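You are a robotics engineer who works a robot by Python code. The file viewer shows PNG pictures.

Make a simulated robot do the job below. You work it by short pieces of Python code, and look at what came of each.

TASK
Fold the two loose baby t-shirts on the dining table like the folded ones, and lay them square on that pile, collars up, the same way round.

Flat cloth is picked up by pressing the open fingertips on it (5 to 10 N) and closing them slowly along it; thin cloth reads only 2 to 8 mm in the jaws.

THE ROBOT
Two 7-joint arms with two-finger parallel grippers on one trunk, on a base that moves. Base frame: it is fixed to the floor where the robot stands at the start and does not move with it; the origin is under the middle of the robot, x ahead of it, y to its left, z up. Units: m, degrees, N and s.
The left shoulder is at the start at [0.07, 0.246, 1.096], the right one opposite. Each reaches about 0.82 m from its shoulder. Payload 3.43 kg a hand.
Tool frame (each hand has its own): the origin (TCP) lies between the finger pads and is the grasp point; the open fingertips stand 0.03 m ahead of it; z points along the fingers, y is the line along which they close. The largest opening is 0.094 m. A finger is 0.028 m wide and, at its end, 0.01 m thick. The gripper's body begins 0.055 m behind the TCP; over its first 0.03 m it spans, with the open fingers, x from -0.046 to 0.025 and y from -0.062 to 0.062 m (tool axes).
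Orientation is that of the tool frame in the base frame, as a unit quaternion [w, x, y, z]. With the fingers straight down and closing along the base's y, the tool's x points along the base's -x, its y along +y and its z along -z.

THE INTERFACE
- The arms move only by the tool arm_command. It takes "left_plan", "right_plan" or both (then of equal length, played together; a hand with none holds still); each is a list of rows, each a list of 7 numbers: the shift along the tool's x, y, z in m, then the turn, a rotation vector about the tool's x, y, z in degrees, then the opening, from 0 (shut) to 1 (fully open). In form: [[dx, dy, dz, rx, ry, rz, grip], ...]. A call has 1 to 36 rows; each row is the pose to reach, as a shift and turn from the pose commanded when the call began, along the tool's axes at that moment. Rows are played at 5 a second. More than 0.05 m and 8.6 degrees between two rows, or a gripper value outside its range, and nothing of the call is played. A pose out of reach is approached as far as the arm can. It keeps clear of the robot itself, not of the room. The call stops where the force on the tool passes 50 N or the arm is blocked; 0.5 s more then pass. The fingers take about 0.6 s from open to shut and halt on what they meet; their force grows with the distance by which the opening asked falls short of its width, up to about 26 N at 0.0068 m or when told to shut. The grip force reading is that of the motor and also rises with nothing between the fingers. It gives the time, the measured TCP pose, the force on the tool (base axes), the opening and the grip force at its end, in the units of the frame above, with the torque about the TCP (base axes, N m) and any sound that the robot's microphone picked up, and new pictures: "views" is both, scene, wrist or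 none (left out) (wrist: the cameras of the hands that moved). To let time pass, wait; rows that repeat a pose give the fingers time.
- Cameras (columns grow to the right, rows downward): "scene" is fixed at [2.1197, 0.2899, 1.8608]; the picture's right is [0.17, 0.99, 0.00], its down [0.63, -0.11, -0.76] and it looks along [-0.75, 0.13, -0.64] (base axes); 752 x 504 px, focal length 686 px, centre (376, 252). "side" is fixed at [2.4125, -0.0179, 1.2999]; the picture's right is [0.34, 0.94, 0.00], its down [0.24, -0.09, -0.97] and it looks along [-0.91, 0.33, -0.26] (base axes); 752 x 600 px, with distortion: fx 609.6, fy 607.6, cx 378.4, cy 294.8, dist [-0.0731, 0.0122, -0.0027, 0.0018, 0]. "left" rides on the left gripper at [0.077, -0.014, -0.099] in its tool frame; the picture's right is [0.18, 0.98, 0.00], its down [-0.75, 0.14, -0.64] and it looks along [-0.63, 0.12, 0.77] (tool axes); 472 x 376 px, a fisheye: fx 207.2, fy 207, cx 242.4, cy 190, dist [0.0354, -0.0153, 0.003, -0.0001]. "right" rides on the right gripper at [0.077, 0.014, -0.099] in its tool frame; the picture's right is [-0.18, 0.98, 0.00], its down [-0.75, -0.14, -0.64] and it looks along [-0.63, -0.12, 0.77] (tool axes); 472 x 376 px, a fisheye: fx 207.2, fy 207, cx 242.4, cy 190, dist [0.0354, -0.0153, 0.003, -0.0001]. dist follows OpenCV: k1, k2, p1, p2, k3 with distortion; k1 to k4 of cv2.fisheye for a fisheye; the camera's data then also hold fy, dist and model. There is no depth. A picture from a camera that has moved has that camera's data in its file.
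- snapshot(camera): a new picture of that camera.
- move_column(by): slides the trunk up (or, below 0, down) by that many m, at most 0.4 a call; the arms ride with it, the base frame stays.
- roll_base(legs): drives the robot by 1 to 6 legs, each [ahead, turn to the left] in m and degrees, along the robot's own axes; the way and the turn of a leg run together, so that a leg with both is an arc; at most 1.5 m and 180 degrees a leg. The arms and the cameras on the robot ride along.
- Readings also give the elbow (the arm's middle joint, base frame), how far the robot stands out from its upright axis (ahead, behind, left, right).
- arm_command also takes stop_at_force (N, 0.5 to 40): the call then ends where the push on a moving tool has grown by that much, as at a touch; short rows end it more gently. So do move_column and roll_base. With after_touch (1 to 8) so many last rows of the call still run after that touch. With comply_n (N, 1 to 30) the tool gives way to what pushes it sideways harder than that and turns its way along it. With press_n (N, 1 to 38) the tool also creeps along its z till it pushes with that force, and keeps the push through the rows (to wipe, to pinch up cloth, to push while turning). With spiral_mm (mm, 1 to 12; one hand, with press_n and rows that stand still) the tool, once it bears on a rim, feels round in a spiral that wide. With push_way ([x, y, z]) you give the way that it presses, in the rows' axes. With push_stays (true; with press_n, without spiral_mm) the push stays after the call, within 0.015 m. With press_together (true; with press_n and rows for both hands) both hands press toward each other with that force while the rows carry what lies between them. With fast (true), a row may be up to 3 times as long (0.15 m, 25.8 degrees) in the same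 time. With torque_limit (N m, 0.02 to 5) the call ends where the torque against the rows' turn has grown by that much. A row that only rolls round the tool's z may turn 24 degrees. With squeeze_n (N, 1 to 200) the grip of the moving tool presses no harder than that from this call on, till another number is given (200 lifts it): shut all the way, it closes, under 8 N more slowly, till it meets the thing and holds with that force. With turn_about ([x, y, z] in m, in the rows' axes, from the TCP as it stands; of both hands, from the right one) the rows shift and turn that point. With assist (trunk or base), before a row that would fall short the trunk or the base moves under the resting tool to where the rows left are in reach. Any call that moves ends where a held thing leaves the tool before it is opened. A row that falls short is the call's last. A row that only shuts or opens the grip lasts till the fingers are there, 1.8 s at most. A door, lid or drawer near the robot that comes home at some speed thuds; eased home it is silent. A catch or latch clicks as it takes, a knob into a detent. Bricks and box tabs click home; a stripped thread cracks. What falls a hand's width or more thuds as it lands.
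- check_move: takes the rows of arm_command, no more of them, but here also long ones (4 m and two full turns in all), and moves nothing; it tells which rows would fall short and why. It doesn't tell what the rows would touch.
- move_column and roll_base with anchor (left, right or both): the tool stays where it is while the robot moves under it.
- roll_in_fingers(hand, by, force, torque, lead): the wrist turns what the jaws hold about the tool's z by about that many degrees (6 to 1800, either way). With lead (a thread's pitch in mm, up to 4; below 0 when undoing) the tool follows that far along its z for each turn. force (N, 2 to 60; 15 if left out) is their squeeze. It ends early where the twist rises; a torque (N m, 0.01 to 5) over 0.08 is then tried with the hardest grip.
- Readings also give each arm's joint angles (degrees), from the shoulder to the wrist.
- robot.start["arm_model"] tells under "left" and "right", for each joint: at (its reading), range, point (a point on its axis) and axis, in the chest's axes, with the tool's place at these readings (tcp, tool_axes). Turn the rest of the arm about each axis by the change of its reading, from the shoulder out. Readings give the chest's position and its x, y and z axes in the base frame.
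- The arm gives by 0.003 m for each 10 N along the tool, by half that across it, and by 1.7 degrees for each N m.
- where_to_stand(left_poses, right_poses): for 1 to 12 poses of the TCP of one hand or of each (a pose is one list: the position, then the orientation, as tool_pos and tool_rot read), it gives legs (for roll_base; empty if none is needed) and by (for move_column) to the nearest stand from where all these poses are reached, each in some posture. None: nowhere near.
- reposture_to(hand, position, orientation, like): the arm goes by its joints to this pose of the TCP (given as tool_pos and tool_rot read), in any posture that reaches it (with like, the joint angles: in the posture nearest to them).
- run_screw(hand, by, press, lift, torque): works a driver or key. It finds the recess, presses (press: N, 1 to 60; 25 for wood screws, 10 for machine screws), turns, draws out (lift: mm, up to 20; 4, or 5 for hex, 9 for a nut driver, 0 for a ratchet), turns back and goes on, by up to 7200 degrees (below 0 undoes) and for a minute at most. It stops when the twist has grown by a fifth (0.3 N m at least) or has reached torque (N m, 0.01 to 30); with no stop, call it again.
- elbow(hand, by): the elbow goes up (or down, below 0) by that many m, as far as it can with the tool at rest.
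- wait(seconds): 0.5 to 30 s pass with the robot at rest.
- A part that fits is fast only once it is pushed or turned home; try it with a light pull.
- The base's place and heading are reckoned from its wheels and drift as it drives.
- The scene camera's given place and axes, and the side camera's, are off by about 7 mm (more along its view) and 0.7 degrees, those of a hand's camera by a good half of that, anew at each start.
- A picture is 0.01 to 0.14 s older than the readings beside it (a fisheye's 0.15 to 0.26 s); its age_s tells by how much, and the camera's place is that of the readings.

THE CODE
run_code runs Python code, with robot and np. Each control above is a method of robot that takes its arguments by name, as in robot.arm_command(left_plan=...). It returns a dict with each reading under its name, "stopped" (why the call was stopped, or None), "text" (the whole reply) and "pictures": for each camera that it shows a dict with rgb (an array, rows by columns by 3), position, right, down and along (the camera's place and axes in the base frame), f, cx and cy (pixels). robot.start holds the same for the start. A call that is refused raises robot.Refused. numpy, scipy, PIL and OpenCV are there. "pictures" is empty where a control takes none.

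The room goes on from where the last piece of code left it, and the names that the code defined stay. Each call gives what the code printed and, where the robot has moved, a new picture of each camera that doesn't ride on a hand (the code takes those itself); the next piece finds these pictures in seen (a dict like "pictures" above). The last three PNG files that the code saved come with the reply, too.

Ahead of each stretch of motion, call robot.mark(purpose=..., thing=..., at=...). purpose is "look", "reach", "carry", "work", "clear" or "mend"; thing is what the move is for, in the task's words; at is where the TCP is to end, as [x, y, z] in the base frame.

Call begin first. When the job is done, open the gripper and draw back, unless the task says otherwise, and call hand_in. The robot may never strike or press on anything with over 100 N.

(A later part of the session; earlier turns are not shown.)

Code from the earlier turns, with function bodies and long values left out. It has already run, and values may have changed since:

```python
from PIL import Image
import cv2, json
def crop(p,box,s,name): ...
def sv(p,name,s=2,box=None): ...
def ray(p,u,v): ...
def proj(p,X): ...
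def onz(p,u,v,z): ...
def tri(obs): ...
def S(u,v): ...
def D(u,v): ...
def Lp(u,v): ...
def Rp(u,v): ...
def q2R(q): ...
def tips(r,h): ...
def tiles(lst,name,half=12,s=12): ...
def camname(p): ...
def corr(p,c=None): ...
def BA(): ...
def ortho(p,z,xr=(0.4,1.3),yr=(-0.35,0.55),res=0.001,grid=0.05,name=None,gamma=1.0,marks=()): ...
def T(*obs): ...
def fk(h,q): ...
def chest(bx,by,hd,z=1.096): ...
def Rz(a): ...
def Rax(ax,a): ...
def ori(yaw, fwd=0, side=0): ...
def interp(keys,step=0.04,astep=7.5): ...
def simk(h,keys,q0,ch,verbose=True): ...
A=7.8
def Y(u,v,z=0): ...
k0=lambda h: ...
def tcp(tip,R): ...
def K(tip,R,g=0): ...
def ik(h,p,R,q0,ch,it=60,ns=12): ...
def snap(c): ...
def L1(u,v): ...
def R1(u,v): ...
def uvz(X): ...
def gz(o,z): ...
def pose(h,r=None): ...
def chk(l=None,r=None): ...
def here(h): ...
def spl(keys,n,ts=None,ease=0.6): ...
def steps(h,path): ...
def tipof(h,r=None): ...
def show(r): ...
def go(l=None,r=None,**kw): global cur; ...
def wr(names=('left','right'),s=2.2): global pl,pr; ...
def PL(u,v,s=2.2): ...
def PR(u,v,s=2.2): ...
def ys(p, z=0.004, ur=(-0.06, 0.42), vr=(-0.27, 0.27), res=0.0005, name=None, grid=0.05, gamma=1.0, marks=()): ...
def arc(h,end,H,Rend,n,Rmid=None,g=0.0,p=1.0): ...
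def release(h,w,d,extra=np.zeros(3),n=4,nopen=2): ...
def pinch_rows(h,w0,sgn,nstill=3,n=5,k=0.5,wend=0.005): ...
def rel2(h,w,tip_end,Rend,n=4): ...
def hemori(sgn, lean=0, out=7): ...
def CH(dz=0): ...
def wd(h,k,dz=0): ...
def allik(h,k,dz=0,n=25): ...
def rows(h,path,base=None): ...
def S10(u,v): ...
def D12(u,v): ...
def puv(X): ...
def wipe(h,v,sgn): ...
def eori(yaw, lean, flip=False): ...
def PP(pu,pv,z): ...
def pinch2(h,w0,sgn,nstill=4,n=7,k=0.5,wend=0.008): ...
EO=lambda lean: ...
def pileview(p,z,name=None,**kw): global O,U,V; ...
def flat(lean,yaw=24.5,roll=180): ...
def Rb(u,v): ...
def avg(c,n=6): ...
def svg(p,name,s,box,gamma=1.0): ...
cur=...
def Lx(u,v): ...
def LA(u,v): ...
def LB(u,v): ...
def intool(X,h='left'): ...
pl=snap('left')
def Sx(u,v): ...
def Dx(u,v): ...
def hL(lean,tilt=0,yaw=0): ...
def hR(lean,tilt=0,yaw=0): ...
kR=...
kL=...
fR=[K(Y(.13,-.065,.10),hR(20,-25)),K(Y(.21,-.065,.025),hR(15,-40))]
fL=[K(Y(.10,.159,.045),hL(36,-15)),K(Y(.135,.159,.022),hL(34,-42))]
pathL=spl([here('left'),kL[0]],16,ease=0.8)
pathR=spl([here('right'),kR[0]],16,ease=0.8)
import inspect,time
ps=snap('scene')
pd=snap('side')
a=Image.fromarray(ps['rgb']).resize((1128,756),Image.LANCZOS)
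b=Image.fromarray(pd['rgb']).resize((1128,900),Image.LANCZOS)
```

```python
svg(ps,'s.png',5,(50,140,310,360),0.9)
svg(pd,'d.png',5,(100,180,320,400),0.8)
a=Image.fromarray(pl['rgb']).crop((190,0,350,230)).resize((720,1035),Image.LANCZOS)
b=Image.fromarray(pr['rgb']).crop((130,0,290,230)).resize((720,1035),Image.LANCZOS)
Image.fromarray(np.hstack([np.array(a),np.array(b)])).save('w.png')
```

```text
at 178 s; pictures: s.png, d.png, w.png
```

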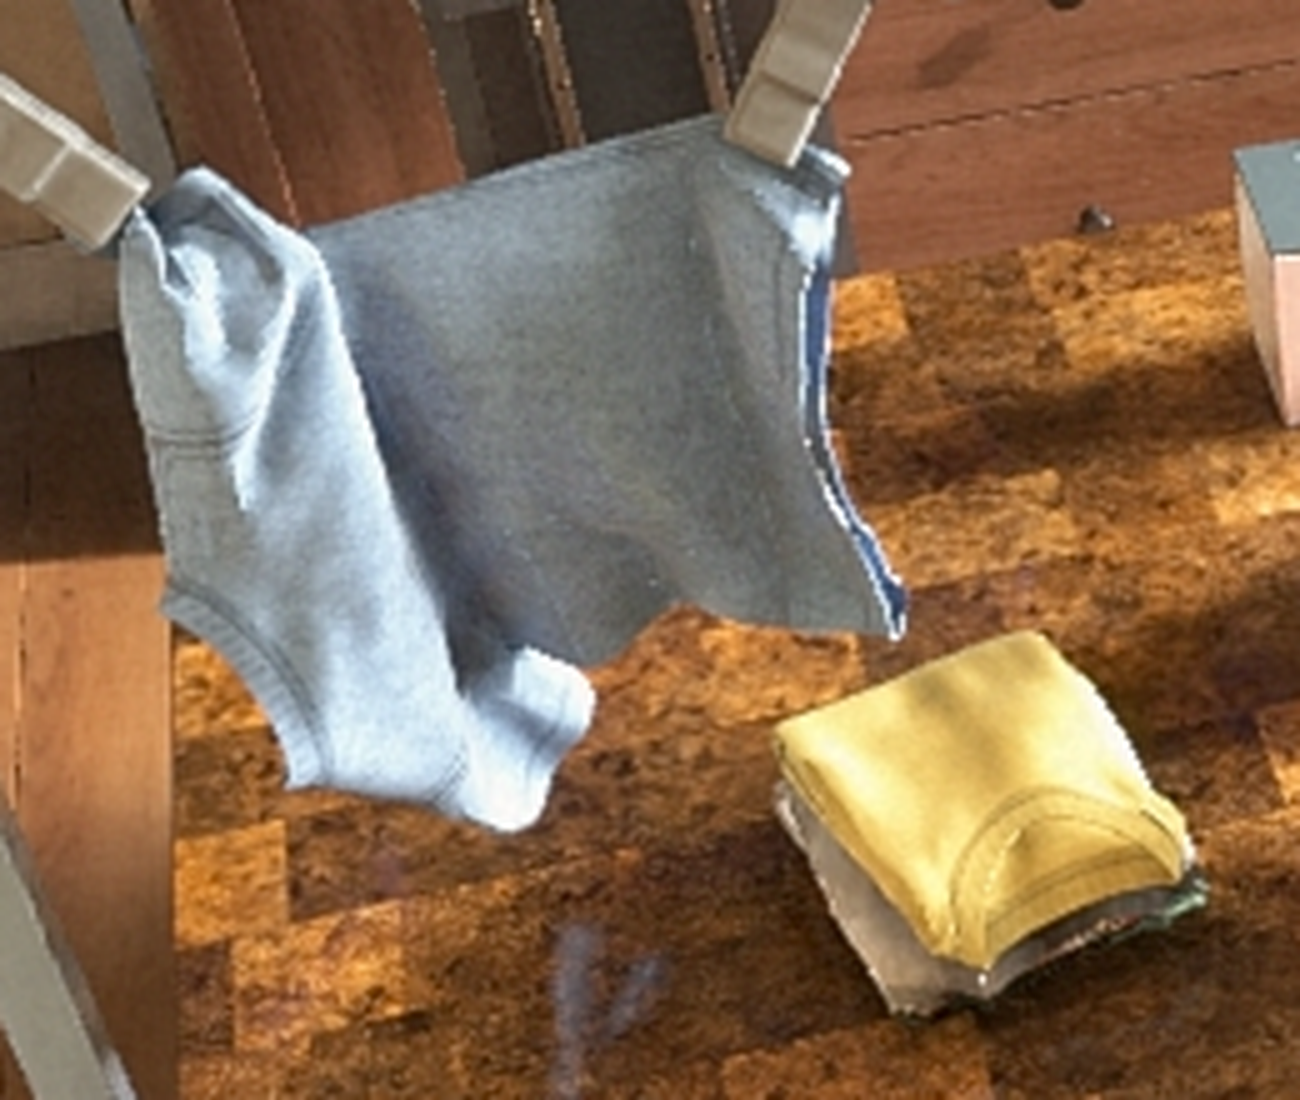

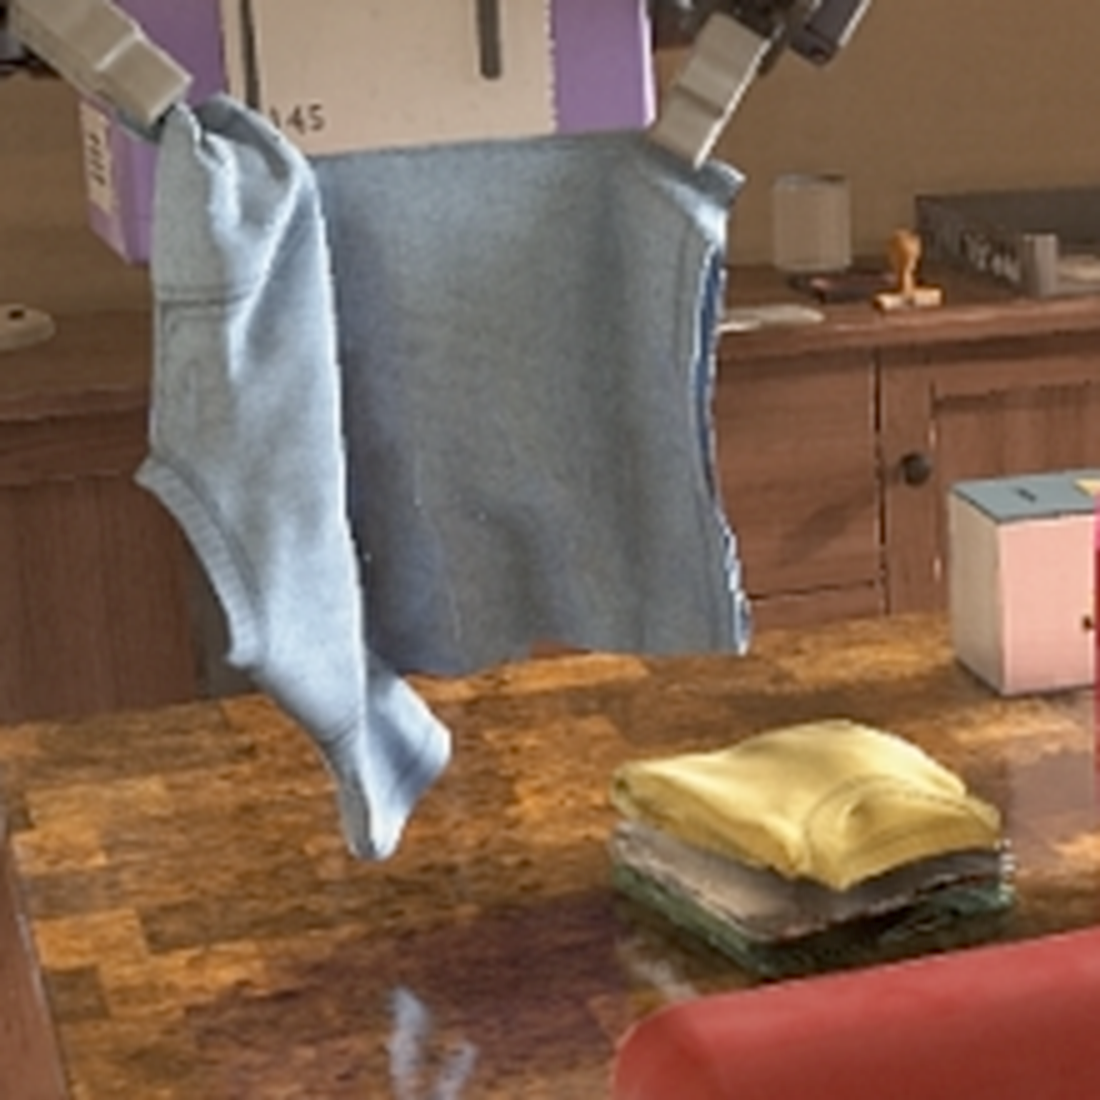

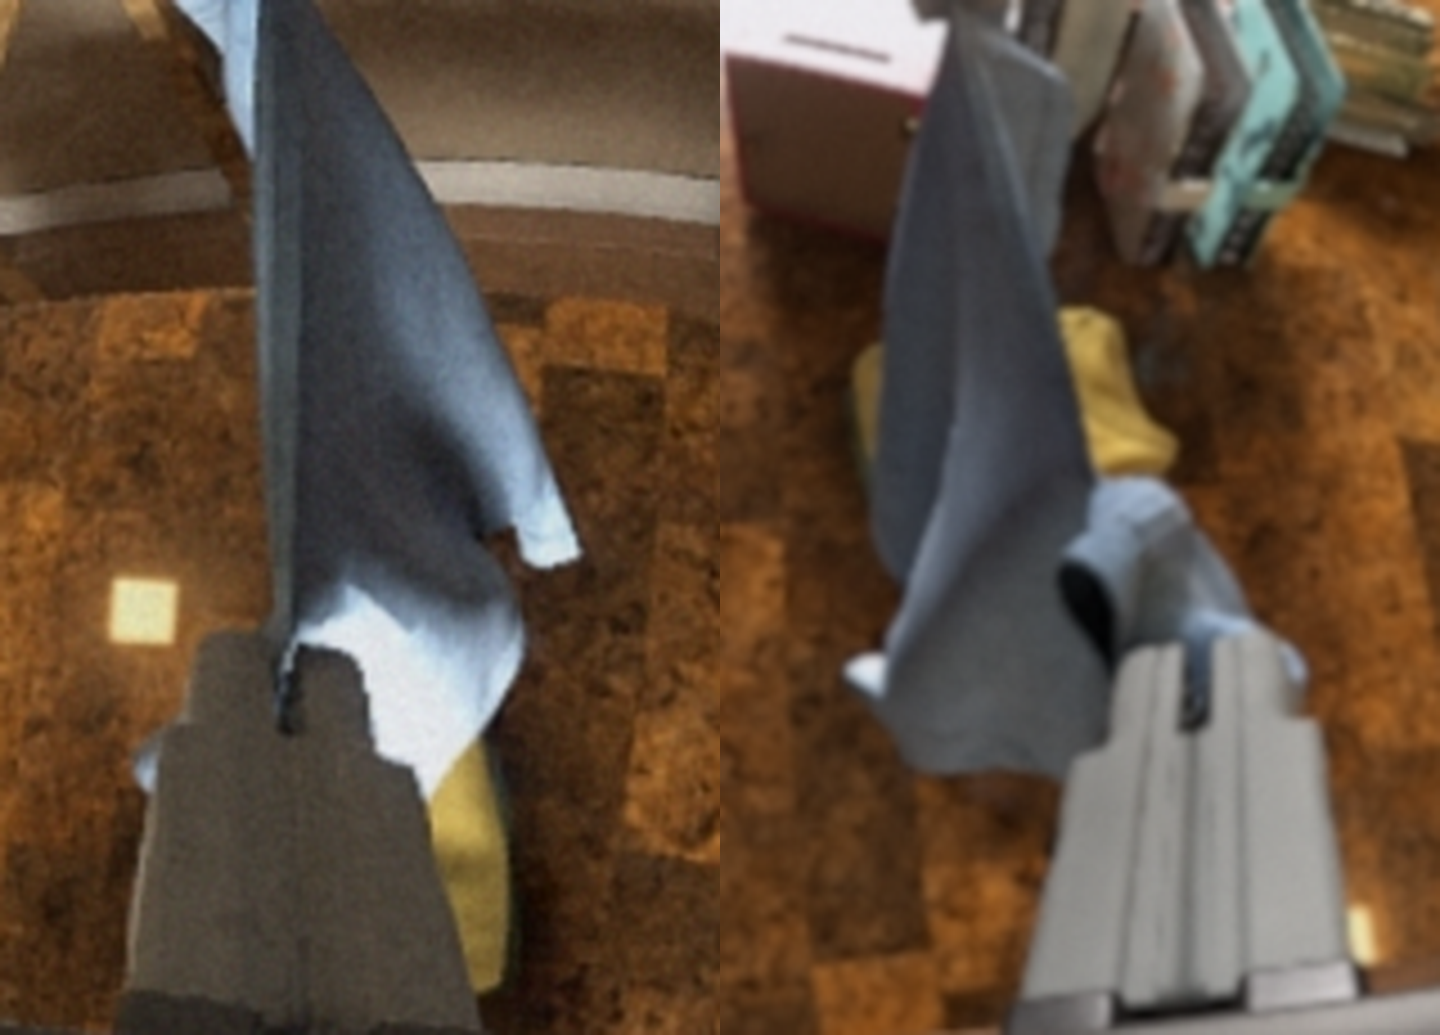

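```python
S=lambda u,v:(ps,50+u/5,140+v/5); D=lambda u,v:(pd,100+u/5,180+v/5)
pts={'collarA':((163,605),(137,478)),'collarB':((290,785),(228,660)),'cuffBtop':((510,830),(375,858)),'cuffBbot':((593,705),(450,750)),'hemB':((900,635),(747,650)),'shA':((150,435),(157,302)),'ridgeTop':((318,250),(305,160)),'cuffAbot':((200,170),(222,95)),'hemA':((848,168),(743,178)),'kinkB':((690,605),(560,640)),'shB':((440,803),(325,760))}
for n,(a,b) in pts.items():
    r=T(S(*a),D(*b)); 
    X=r[0] if isinstance(r,tuple) else r
    print(n,uvz(X), r[1] if isinstance(r,tuple) else '')
print(cur['text'])
```

```text
collarA [ 0.482  -0.1744  0.2479] [0.0005, 0.0005]
collarB [ 0.511  -0.1471  0.1693] [0.0004, 0.0004]
cuffBtop [ 0.418  -0.0805  0.0371] [0.0015, 0.0015]
cuffBbot [ 0.3923 -0.035   0.0777] [0.0002, 0.0002]
hemB [0.4477 0.1016 0.1261] [0.0009, 0.0009]
shA [ 0.4768 -0.1587  0.3235] [0.0003, 0.0003]
ridgeTop [ 0.4538 -0.0863  0.3774] [0.0027, 0.0027]
cuffAbot [ 0.4335 -0.1188  0.4068] [0.0006, 0.0006]
hemA [0.4321 0.116  0.3561] [0.0006, 0.0006]
kinkB [0.4052 0.0182 0.1316] [0.0023, 0.0023]
shB [ 0.4625 -0.1024  0.1021] [0.0018, 0.0018]
clock: 177.3
left_tool_pos: [0.9248, 0.171, 1.1468]
left_tool_rot: [-0.044, -0.656, 0.66, -0.363]
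left_contact_force: [1.6, -0.1, -0.5]
left_ft_torque: [-0.13, 0.18, -0.11]
left_grip_width: 0.0024
left_grasp_force: 26.0
left_joint angles: [124.9, 23.3, 53.6, 75.8, -17.3, -49.3, 119.5]
left_elbow: [0.542, 0.413, 1.325]
right_tool_pos: [0.992, -0.0856, 1.1851]
right_tool_rot: [-0.128, 0.54, 0.739, 0.382]
right_contact_force: [0.4, 0.4, -0.3]
right_ft_torque: [0.1, 0.03, 0.1]
right_grip_width: 0.0032
right_grasp_force: 9.4
right_joint angles: [90.8, 45.4, 112.5, 66.8, 85.9, 89.4, -102.4]
right_elbow: [0.663, -0.35, 1.196]
left joints allow a turn about the tool's z of: [320.0, -90.0]
right joints allow a turn about the tool's z of: [270.0, -70.0]
trunk travel left (down, up): [-0.762, 0.078]
robot x, y, heading: [0.3033, 0.0244, 9.8]
stands out: [0.69, 0.27, 0.42, 0.51]
chest position: [0.3004, 0.0262, 1.1816]
chest axes: [[0.9847, 0.174, -0.0003], [-0.174, 0.9847, 0.0], [0.0003, 0.0, 1.0]]
at 178 s; pictures: none, as the robot has not moved
```

```python
import scipy.sparse as sp
from scipy.spatial import Delaunay
def mkmesh(hh=0.014):
    half=[(0,0.128),(0.205,0.128),(0.187,0.168),(0.255,0.208),(0.305,0.125),(0.348,0.045),(0.332,0.025),(0.328,0)]
    poly=np.array(half+[(a,-b) for a,b in half[-2::-1]])
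    bd=[]
    for i in range(len(poly)):
        p,q=poly[i],poly[(i+1)%len(poly)]; n=max(1,int(round(np.linalg.norm(q-p)/hh)))
        bd+=[p+(q-p)*j/n for j in range(n)]
    bd=np.array(bd); c=(poly*1e4).astype(np.float32)
    ins=lambda x:cv2.pointPolygonTest(c,(float(x[0]*1e4),float(x[1]*1e4)),True)/1e4
    pts=[(a+(j%2)*hh/2,b) for j,b in enumerate(np.arange(-0.22,0.22,hh*0.866)) for a in np.arange(0,0.36,hh)]
    pts=np.array([p for p in pts if ins(p)>0.55*hh]); M=np.vstack([bd,pts])
    F=Delaunay(M).simplices; F=np.array([f for f in F if ins(M[f].mean(0))>1e-3])
    ar=0.5*np.abs(np.cross(M[F[:,1]]-M[F[:,0]],M[F[:,2]]-M[F[:,0]])); m=np.zeros(len(M))
    for j in range(3): np.add.at(m,F[:,j],ar/3)
    ed={}
    for t,f in enumerate(F):
        for j in range(3): ed.setdefault(tuple(sorted((f[j],f[(j+1)%3]))),[]).append((f[(j+2)%3],t))
    E=np.array(list(ed)); Q=sp.lil_matrix((len(M),len(M)))
    cot=lambda a,b:(a@b)/abs(np.cross(a,b))
    for (i,j),o in ed.items():
        if len(o)<2: continue
        (k,t0),(l,t1)=o; e0=M[j]-M[i]; e1=M[k]-M[i]; e2=M[l]-M[i]; e3=M[k]-M[j]; e4=M[l]-M[j]
        c01,c02,c03,c04=cot(e0,e1),cot(e0,e2),cot(-e0,e3),cot(-e0,e4)
        Kk=np.array([c03+c04,c01+c02,-c01-c03,-c02-c04]); idx=[i,j,k,l]; W=np.outer(Kk,Kk)/(ar[t0]+ar[t1])
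        for a in range(4):
            for b in range(4): Q[idx[a],idx[b]]+=W[a,b]
    Dm=sp.csr_matrix((np.r_[np.ones(len(E)),-np.ones(len(E))],(np.r_[np.arange(len(E)),np.arange(len(E))],np.r_[E[:,1],E[:,0]])),shape=(len(E),len(M)))
    return dict(M=M,F=F,E=E,m=np.maximum(m,0.6*np.median(m)),Q=Q.tocsr(),D=Dm,Dt=Dm.T.tocsr(),l0=np.linalg.norm(M[E[:,1]]-M[E[:,0]],axis=1),nb=len(bd))
import warnings; warnings.filterwarnings('ignore')
MS=mkmesh(); print(len(MS['M']),len(MS['F']))
def csim(x,pins,fn,Tt,Lb=0.028,mu=0.6,dt=4e-4,ks=180.,drag=2.5,v=None,rec=None):
    x=x.copy(); v=np.zeros_like(x) if v is None else v.copy(); m=MS['m'][:,None]; Bq=MS['Q']*(9.81*Lb**3); D_,Dt,l0=MS['D'],MS['Dt'],MS['l0']; out=[]
    n=int(Tt/dt); nk=max(2,int(Tt/0.02)); tk=np.linspace(0,Tt,nk); PK=np.array([fn(t) for t in tk])
    for i in range(n):
        xe=x+v*2e-4; d=D_@xe; l=np.sqrt((d*d).sum(1)); f=-(Dt@(d*(ks*(l-l0)/l)[:,None]))-Bq@(x+v*1e-3)
        v+=dt*(f/m-drag*v); v[:,2]-=dt*9.81
        c=x[:,2]+dt*v[:,2]<0.002
        if c.any():
            dv=(0.002-x[c,2])/dt-v[c,2]; v[c,2]+=dv; s=np.sqrt((v[c,:2]**2).sum(1))+1e-12; v[c,:2]*=np.maximum(0,1-mu*dv/s)[:,None]
        s=(i+1)/n*(nk-1); j=min(int(s),nk-2); pp=PK[j]+(PK[j+1]-PK[j])*(s-j)
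        v[pins]=(pp-x[pins])/dt; x+=dt*v
        if rec and i%int(rec/dt)==0: out.append(x.copy())
    return x,v,out
M_=MS['M']; near=lambda a,b:int(np.argmin(np.linalg.norm(M_-[a,b],axis=1)))
LM={'collarA':near(.348,.045),'collarB':near(.348,-.045),'cuffBtop':near(.255,-.208),'cuffBbot':near(.187,-.168),'hemB':near(0,-.128),'shA':near(.305,.125),'shB':near(.305,-.125),'cuffAbot':near(.187,.168),'hemA':near(0,.128),'pitA':near(.205,.128),'pitB':near(.205,-.128)}
pins=[near(0.036,0.128),near(0.255,0.195)]; print(M_[pins])
x0=np.c_[0.44+0*M_[:,0],0.113-M_[:,0],0.30+M_[:,1]]; x0[:,0]+=np.clip(M_[:,0]-0.2,0,1)*0.2
tg0=x0[pins].copy(); tg1=np.array([uvz(tipof('left')),uvz(tipof('right'))])
t0=time.time(); res={}
for Lb in (0.02,0.03):
    x,v,_=csim(x0,pins,lambda t:tg0+(tg1-tg0)*min(1,t/0.8),2.5,Lb=Lb,drag=6); res[Lb]=x
    print(Lb,{k:x[i].round(3).tolist() for k,i in LM.items()},time.time()-t0)
```

```text
609 1116
[[0.041    0.128   ]
 [0.252    0.192216]]
0.02 {'collarA': [0.46, -0.216, 0.242], 'collarB': [0.462, -0.205, 0.152], 'cuffBtop': [0.457, -0.094, 0.002], 'cuffBbot': [0.445, -0.032, 0.05], 'hemB': [0.423, 0.146, 0.111], 'shA': [0.46, -0.184, 0.327], 'shB': [0.465, -0.153, 0.078], 'cuffAbot': [0.433, -0.083, 0.384], 'hemA': [0.43, 0.12, 0.365], 'pitA': [0.452, -0.086, 0.345], 'pitB': [0.45, -0.054, 0.087]} 1.0385894775390625
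0.03 {'collarA': [0.475, -0.215, 0.242], 'collarB': [0.471, -0.205, 0.153], 'cuffBtop': [0.453, -0.095, 0.002], 'cuffBbot': [0.444, -0.033, 0.05], 'hemB': [0.419, 0.146, 0.111], 'shA': [0.47, -0.183, 0.327], 'shB': [0.461, -0.154, 0.079], 'cuffAbot': [0.46, -0.076, 0.387], 'hemA': [0.424, 0.12, 0.365], 'pitA': [0.453, -0.086, 0.345], 'pitB': [0.447, -0.055, 0.087]} 2.0080409049987793
at 178 s; pictures: none, as the robot has not moved
```

```python
from PIL import ImageDraw
meas={'collarA':[0.482,-0.1744,0.2479],'collarB':[0.511,-0.1471,0.1693],'cuffBtop':[0.418,-0.0805,0.0371],'cuffBbot':[0.3923,-0.035,0.0777],'hemB':[0.4477,0.1016,0.1261],'shA':[0.4768,-0.1587,0.3235],'cuffAbot':[0.4335,-0.1188,0.4068],'hemA':[0.4321,0.116,0.3561],'shB':[0.4625,-0.1024,0.1021]}
def rend(x,view='top',sz=420):
    im=Image.new('RGB',(sz,sz),(120,90,50)); d=ImageDraw.Draw(im); F=MS['F']
    if view=='top': P2=np.c_[(0.3-x[:,1]),(0.52-x[:,0])]/0.6*sz; dep=x[:,2]
    elif view=='front': P2=np.c_[(x[:,1]+0.3),(0.5-x[:,2])]/0.6*sz; dep=x[:,0]
    else: P2=np.c_[(x[:,0]+0.05),(0.5-x[:,2])]/0.6*sz; dep=-x[:,1]
    n=np.cross(x[F[:,1]]-x[F[:,0]],x[F[:,2]]-x[F[:,0]]); n/=np.linalg.norm(n,axis=1)[:,None]
    sg=np.sign(np.cross(M_[F[:,1]]-M_[F[:,0]],M_[F[:,2]]-M_[F[:,0]])); n*=sg[:,None]
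    vd={'top':[0,0,1],'front':[1,0,0],'side':[0,-1,0]}[view]; li=np.array([0.5,0.5,0.7])
    for t in np.argsort(dep[F].mean(1)):
        s=0.45+0.55*abs(n[t]@li); back=(n[t]@vd)<0
        col=(np.array([150,190,240]) if back else np.array([240,150,150]))*s
        d.polygon([tuple(p) for p in P2[F[t]]],fill=tuple(int(c) for c in np.clip(col,0,255)))
    return np.array(im)
ims=[]
for Lb,ks in ((0.010,60),(0.014,60),(0.018,60),(0.014,25)):
    xi=x0.copy(); xi[:,0]+=0.01*np.sin(np.clip((M_[:,0]-0.17)/0.1,0,1)*np.pi/2)
    x,v,_=csim(xi,pins,lambda t:tg0+(tg1-tg0)*min(1,t/0.8),4,Lb=Lb,drag=4,ks=ks); res[(Lb,ks)]=x
    print(Lb,ks,{k:(x[LM[k]]-meas[k]).round(3).tolist() for k in meas})
    ims.append(np.vstack([rend(x,'front'),rend(x,'top')]))
Image.fromarray(np.hstack(ims)).save('m.png')
```

```text
0.01 60 {'collarA': [0.015, -0.021, -0.017], 'collarB': [-0.031, -0.05, -0.028], 'cuffBtop': [0.043, -0.01, -0.035], 'cuffBbot': [0.051, 0.004, -0.04], 'hemB': [0.012, 0.024, -0.026], 'shA': [-0.0, -0.016, -0.006], 'cuffAbot': [-0.007, -0.001, -0.058], 'hemA': [0.028, -0.038, -0.012], 'shB': [-0.005, -0.049, -0.035]}
0.014 60 {'collarA': [-0.033, -0.038, -0.016], 'collarB': [-0.055, -0.056, -0.027], 'cuffBtop': [0.034, -0.012, -0.035], 'cuffBbot': [0.06, 0.004, -0.04], 'hemB': [-0.015, 0.045, -0.023], 'shA': [-0.021, -0.023, -0.005], 'cuffAbot': [-0.013, 0.015, -0.045], 'hemA': [0.006, 0.002, 0.003], 'shB': [0.002, -0.049, -0.035]}
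0.018 60 {'collarA': [-0.026, -0.04, -0.016], 'collarB': [-0.05, -0.056, -0.027], 'cuffBtop': [0.037, -0.014, -0.035], 'cuffBbot': [0.062, 0.004, -0.04], 'hemB': [-0.029, 0.046, -0.023], 'shA': [-0.019, -0.024, -0.005], 'cuffAbot': [-0.006, 0.031, -0.034], 'hemA': [-0.01, 0.003, 0.004], 'shB': [0.005, -0.049, -0.035]}
0.014 25 {'collarA': [-0.028, -0.038, -0.031], 'collarB': [-0.054, -0.055, -0.045], 'cuffBtop': [0.037, -0.014, -0.035], 'cuffBbot': [0.031, 0.001, -0.058], 'hemB': [0.003, 0.042, -0.037], 'shA': [-0.02, -0.023, -0.018], 'cuffAbot': [-0.01, 0.022, -0.049], 'hemA': [0.017, -0.005, -0.006], 'shB': [-0.011, -0.049, -0.053]}
at 178 s; pictures: m.png
```

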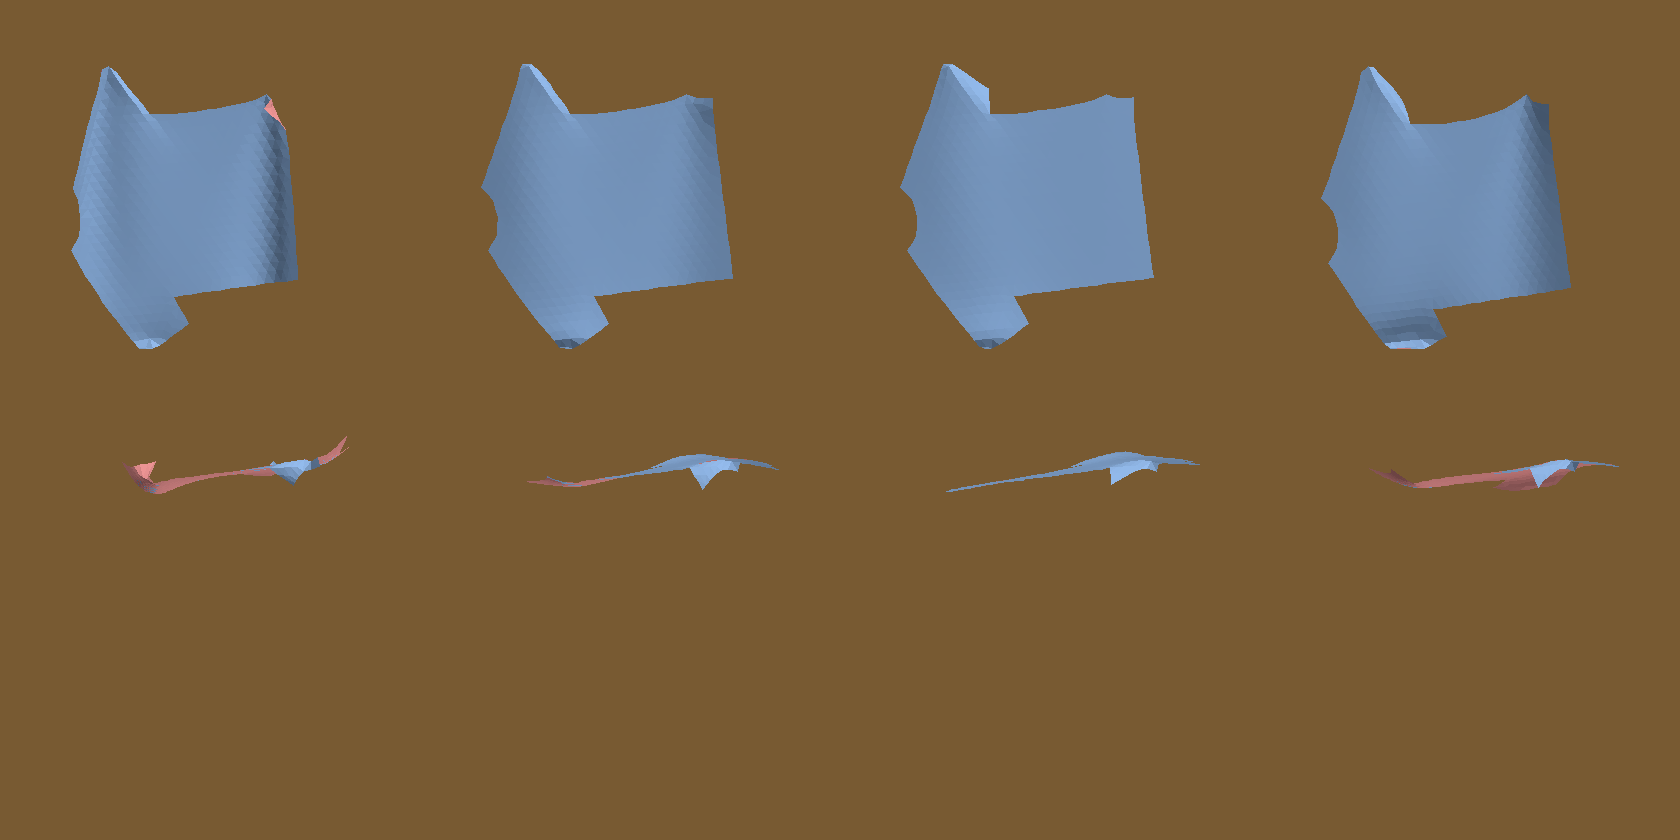

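```python
def avs(c,n=6):
    p=snap(c); a=p['rgb'].astype(float)
    for i in range(n-1): a+=snap(c)['rgb']
    p=dict(p); p['rgb']=(a/n).astype(np.uint8); return p
pr=avs('right'); ps=avs('scene'); pd=avs('side'); pl=avs('left')
def enh(p,box,s,name,lo=2,hi=98,sharp=1.0):
    im=np.array(Image.fromarray(p['rgb']).crop(box).resize((int((box[2]-box[0])*s),int((box[3]-box[1])*s)),Image.LANCZOS)).astype(float)
    im=im+sharp*(im-cv2.GaussianBlur(im,(0,0),s*1.2)); a,b=np.percentile(im,[lo,hi])
    im=np.clip((im-a)/(b-a),0,1); im=(255*im**0.85).astype(np.uint8)
    if name: Image.fromarray(im).save(name)
    return im
enh(pr,(190,90,280,190),10,'r.png'); enh(ps,(55,155,135,245),11,'s.png',sharp=0.5); enh(pd,(110,180,190,270),11,'d.png',sharp=0.5);
```

```text
at 178 s; pictures: r.png, s.png, d.png
```

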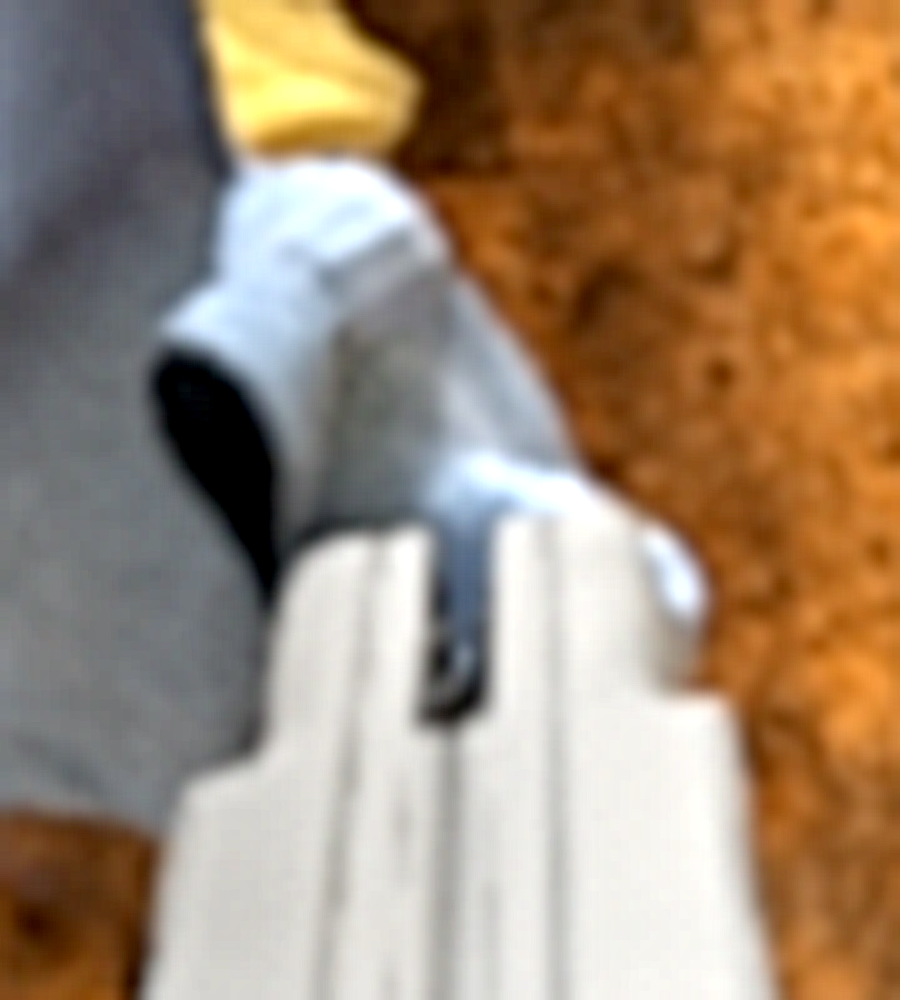

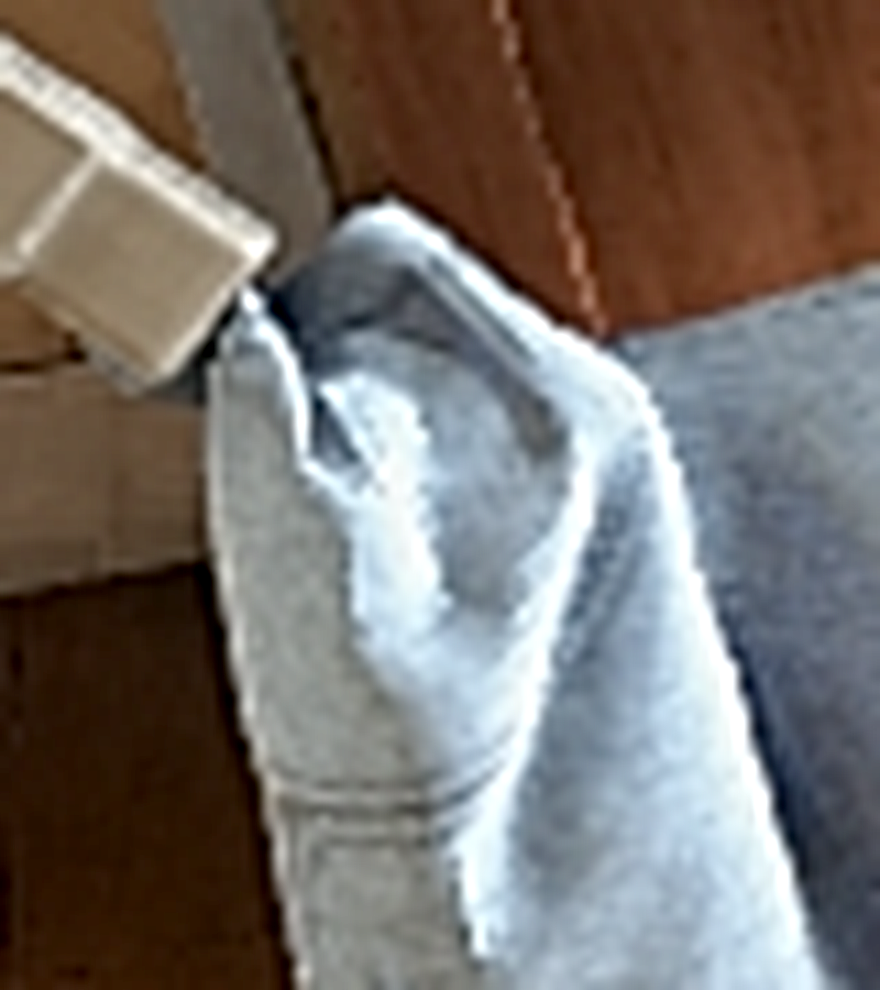

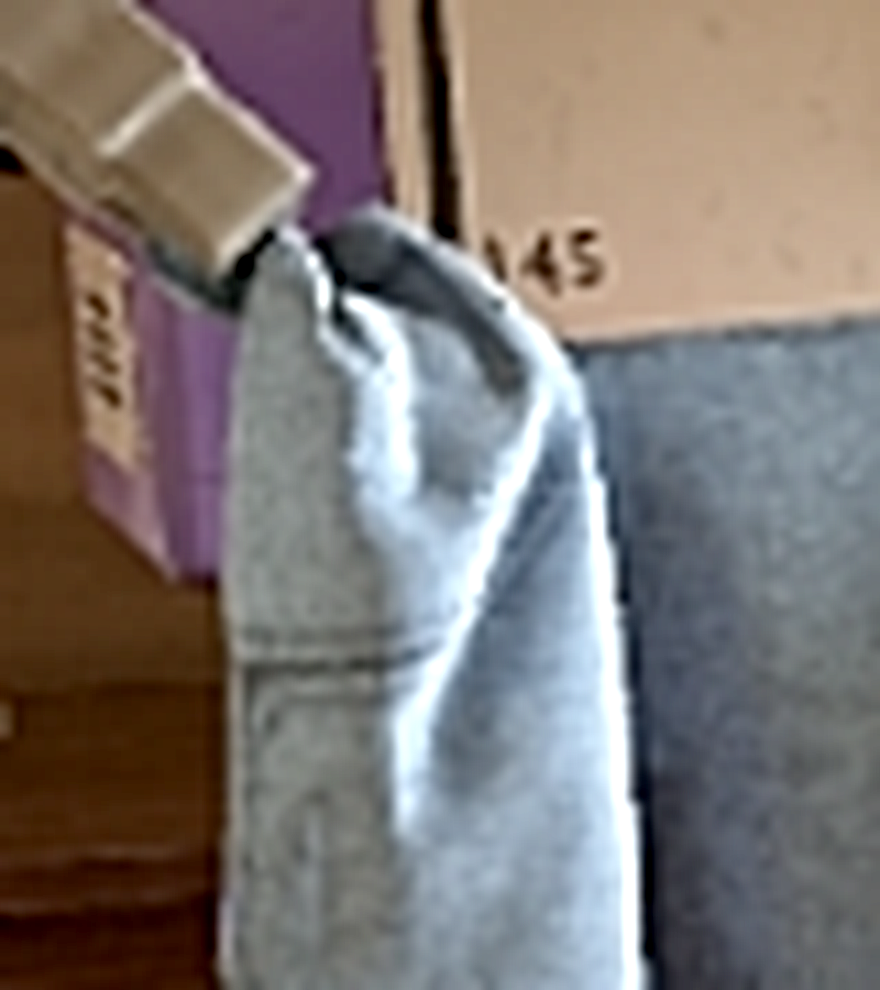

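```python
R10=lambda u,v:(pr,190+u/10,90+v/10); S11=lambda u,v:(ps,55+u/11,155+v/11); D11=lambda u,v:(pd,110+u/11,180+v/11)
for n,o in {'cuffbot':(R10(165,335),S11(385,205),D11(375,208)),'pit':(R10(260,165),S11(630,370),D11(565,360)),'gripcloth':(R10(460,520),S11(245,295),D11(285,228))}.items():
    r=T(*o); print(n,uvz(r[0]),r[1])
ims=[]
for pa,pb,Lb in (((0.045,0.128),(0.235,0.185),0.014),((0.055,0.128),(0.24,0.185),0.014),((0.055,0.128),(0.24,0.185),0.022),((0.06,0.128),(0.225,0.185),0.018)):
    pn=[near(*pa),near(*pb)]; print(M_[pn].round(3).tolist(),np.linalg.norm(M_[pn[0]]-M_[pn[1]]).round(3))
    xi=x0.copy(); xi[:,2]+=0.03; xi[:,0]+=0.02*np.sin(np.clip((M_[:,0]-0.17)/0.1,0,1)*np.pi/2); a0=xi[pn].copy()
    x,v,_=csim(xi,pn,lambda t:a0+(tg1-a0)*min(1,t/1.5),4,Lb=Lb,drag=4,ks=120)
    print(Lb,{k:(x[LM[k]]-meas[k]).round(3).tolist() for k in meas},x[LM['pitA']].round(3))
    ims.append(np.vstack([rend(x,'front'),rend(x,'top')[:200]]))
Image.fromarray(np.hstack(ims)).save('m.png')
```

```text
cuffbot [ 0.4354 -0.1182  0.4082] [0.0016, 0.0005, 0.002]
pit [ 0.4515 -0.0869  0.3772] [0.0005, 0.0012, 0.001]
gripcloth [ 0.4561 -0.1375  0.4081] [0.0054, 0.0027, 0.003]
[[0.041, 0.128], [0.231, 0.18]] 0.197
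0.014 {'collarA': [-0.05, -0.024, -0.014], 'collarB': [-0.06, -0.031, -0.02], 'cuffBtop': [0.036, -0.015, -0.026], 'cuffBbot': [0.015, -0.021, -0.017], 'hemB': [-0.023, 0.016, -0.022], 'shA': [-0.028, -0.029, -0.001], 'cuffAbot': [0.002, -0.014, -0.04], 'hemA': [-0.024, -0.004, 0.0], 'shB': [0.034, -0.034, -0.016]} [ 0.454 -0.096  0.357]
[[0.055, 0.128], [0.245, 0.18]] 0.197
0.014 {'collarA': [-0.05, -0.021, -0.005], 'collarB': [-0.065, -0.031, -0.014], 'cuffBtop': [0.039, -0.005, -0.023], 'cuffBbot': [0.016, -0.012, -0.015], 'hemB': [-0.042, 0.011, -0.024], 'shA': [-0.032, -0.02, 0.008], 'cuffAbot': [-0.003, -0.002, -0.044], 'hemA': [0.029, 0.001, -0.014], 'shB': [0.026, -0.032, -0.013]} [ 0.452 -0.084  0.359]
[[0.055, 0.128], [0.245, 0.18]] 0.197
0.022 {'collarA': [-0.037, -0.029, -0.004], 'collarB': [-0.037, -0.046, -0.01], 'cuffBtop': [0.034, -0.009, -0.024], 'cuffBbot': [0.017, -0.01, -0.015], 'hemB': [-0.027, 0.019, -0.024], 'shA': [-0.029, -0.022, 0.008], 'cuffAbot': [-0.003, 0.028, -0.01], 'hemA': [-0.014, 0.015, -0.002], 'shB': [0.024, -0.036, -0.013]} [ 0.452 -0.085  0.359]
[[0.055, 0.128], [0.221, 0.188]] 0.177
0.018 {'collarA': [0.019, 0.016, -0.031], 'collarB': [-0.059, -0.017, -0.027], 'cuffBtop': [0.039, 0.009, -0.025], 'cuffBbot': [0.107, 0.004, -0.013], 'hemB': [-0.008, 0.014, -0.024], 'shA': [0.021, -0.003, -0.016], 'cuffAbot': [0.039, 0.012, -0.012], 'hemA': [-0.032, 0.005, -0.01], 'shB': [-0.051, -0.015, -0.019]} [ 0.452 -0.089  0.358]
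at 178 s; pictures: m.png
```

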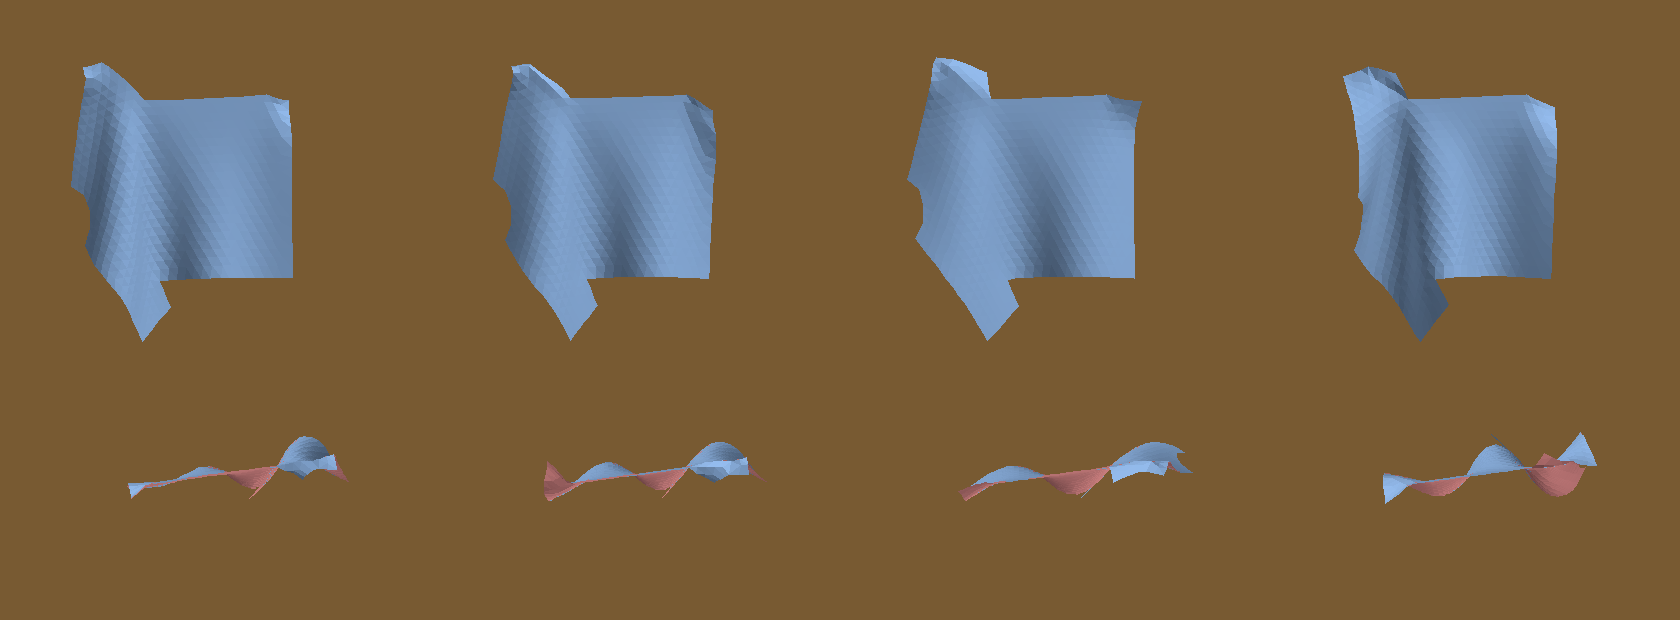

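```python
tR=K(Y(0.462,-0.148,0.408),hR(33,25)); tL=K(Y(0.435,0.052,0.367),hL(36,25))
print(np.linalg.norm(Y(0.462,-0.148,0.408)-Y(0.435,0.052,0.367)))
pR=spl([here('right'),tR],4); pL=spl([here('left'),tL],4)
t=chk(pL,pR)
if 'every row' in t:
    robot.mark(purpose='work',thing='blue t-shirt: let it hang flat',at=tL[0].tolist())
    go(pL,pR)
    ps=snap('scene'); pd=snap('side'); wr(())
    svg(ps,'s.png',5,(50,140,310,360),0.9); svg(pd,'d.png',5,(100,180,320,400),0.8)
    a=Image.fromarray(pl['rgb']).crop((190,0,350,230)).resize((720,1035),Image.LANCZOS); b=Image.fromarray(pr['rgb']).crop((130,0,290,230)).resize((720,1035),Image.LANCZOS)
    Image.fromarray(np.hstack([np.array(a),np.array(b)])).save('w.png')
```

```text
0.20593688353473744
every row is in reach
t 179.7 stopped None
  left tip [0.9466 0.1281 1.1265] uvz [0.4352 0.0525 0.367 ] F [1.9, 0.9, -0.7] w 0.0024 gf 26.0 q [124, 18, 54, 72, -16, -49, 121] elb [0.554, 0.391, 1.325]
  right tip [ 1.0002 -0.0665  1.168 ] uvz [ 0.4619 -0.1476  0.4085] F [0.7, -0.4, -0.1] w 0.0032 gf 10.4 q [96, 45, 108, 69, 79, 91, -97] elb [0.6641, -0.345, 1.213]
   ["left joints allow a turn about the tool's z of: [320.0, -80.0]", "right joints allow a turn about the tool's z of: [270.0, -70.0]"]
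at 181 s; pictures: scene, side, s.png, d.png, w.png
```

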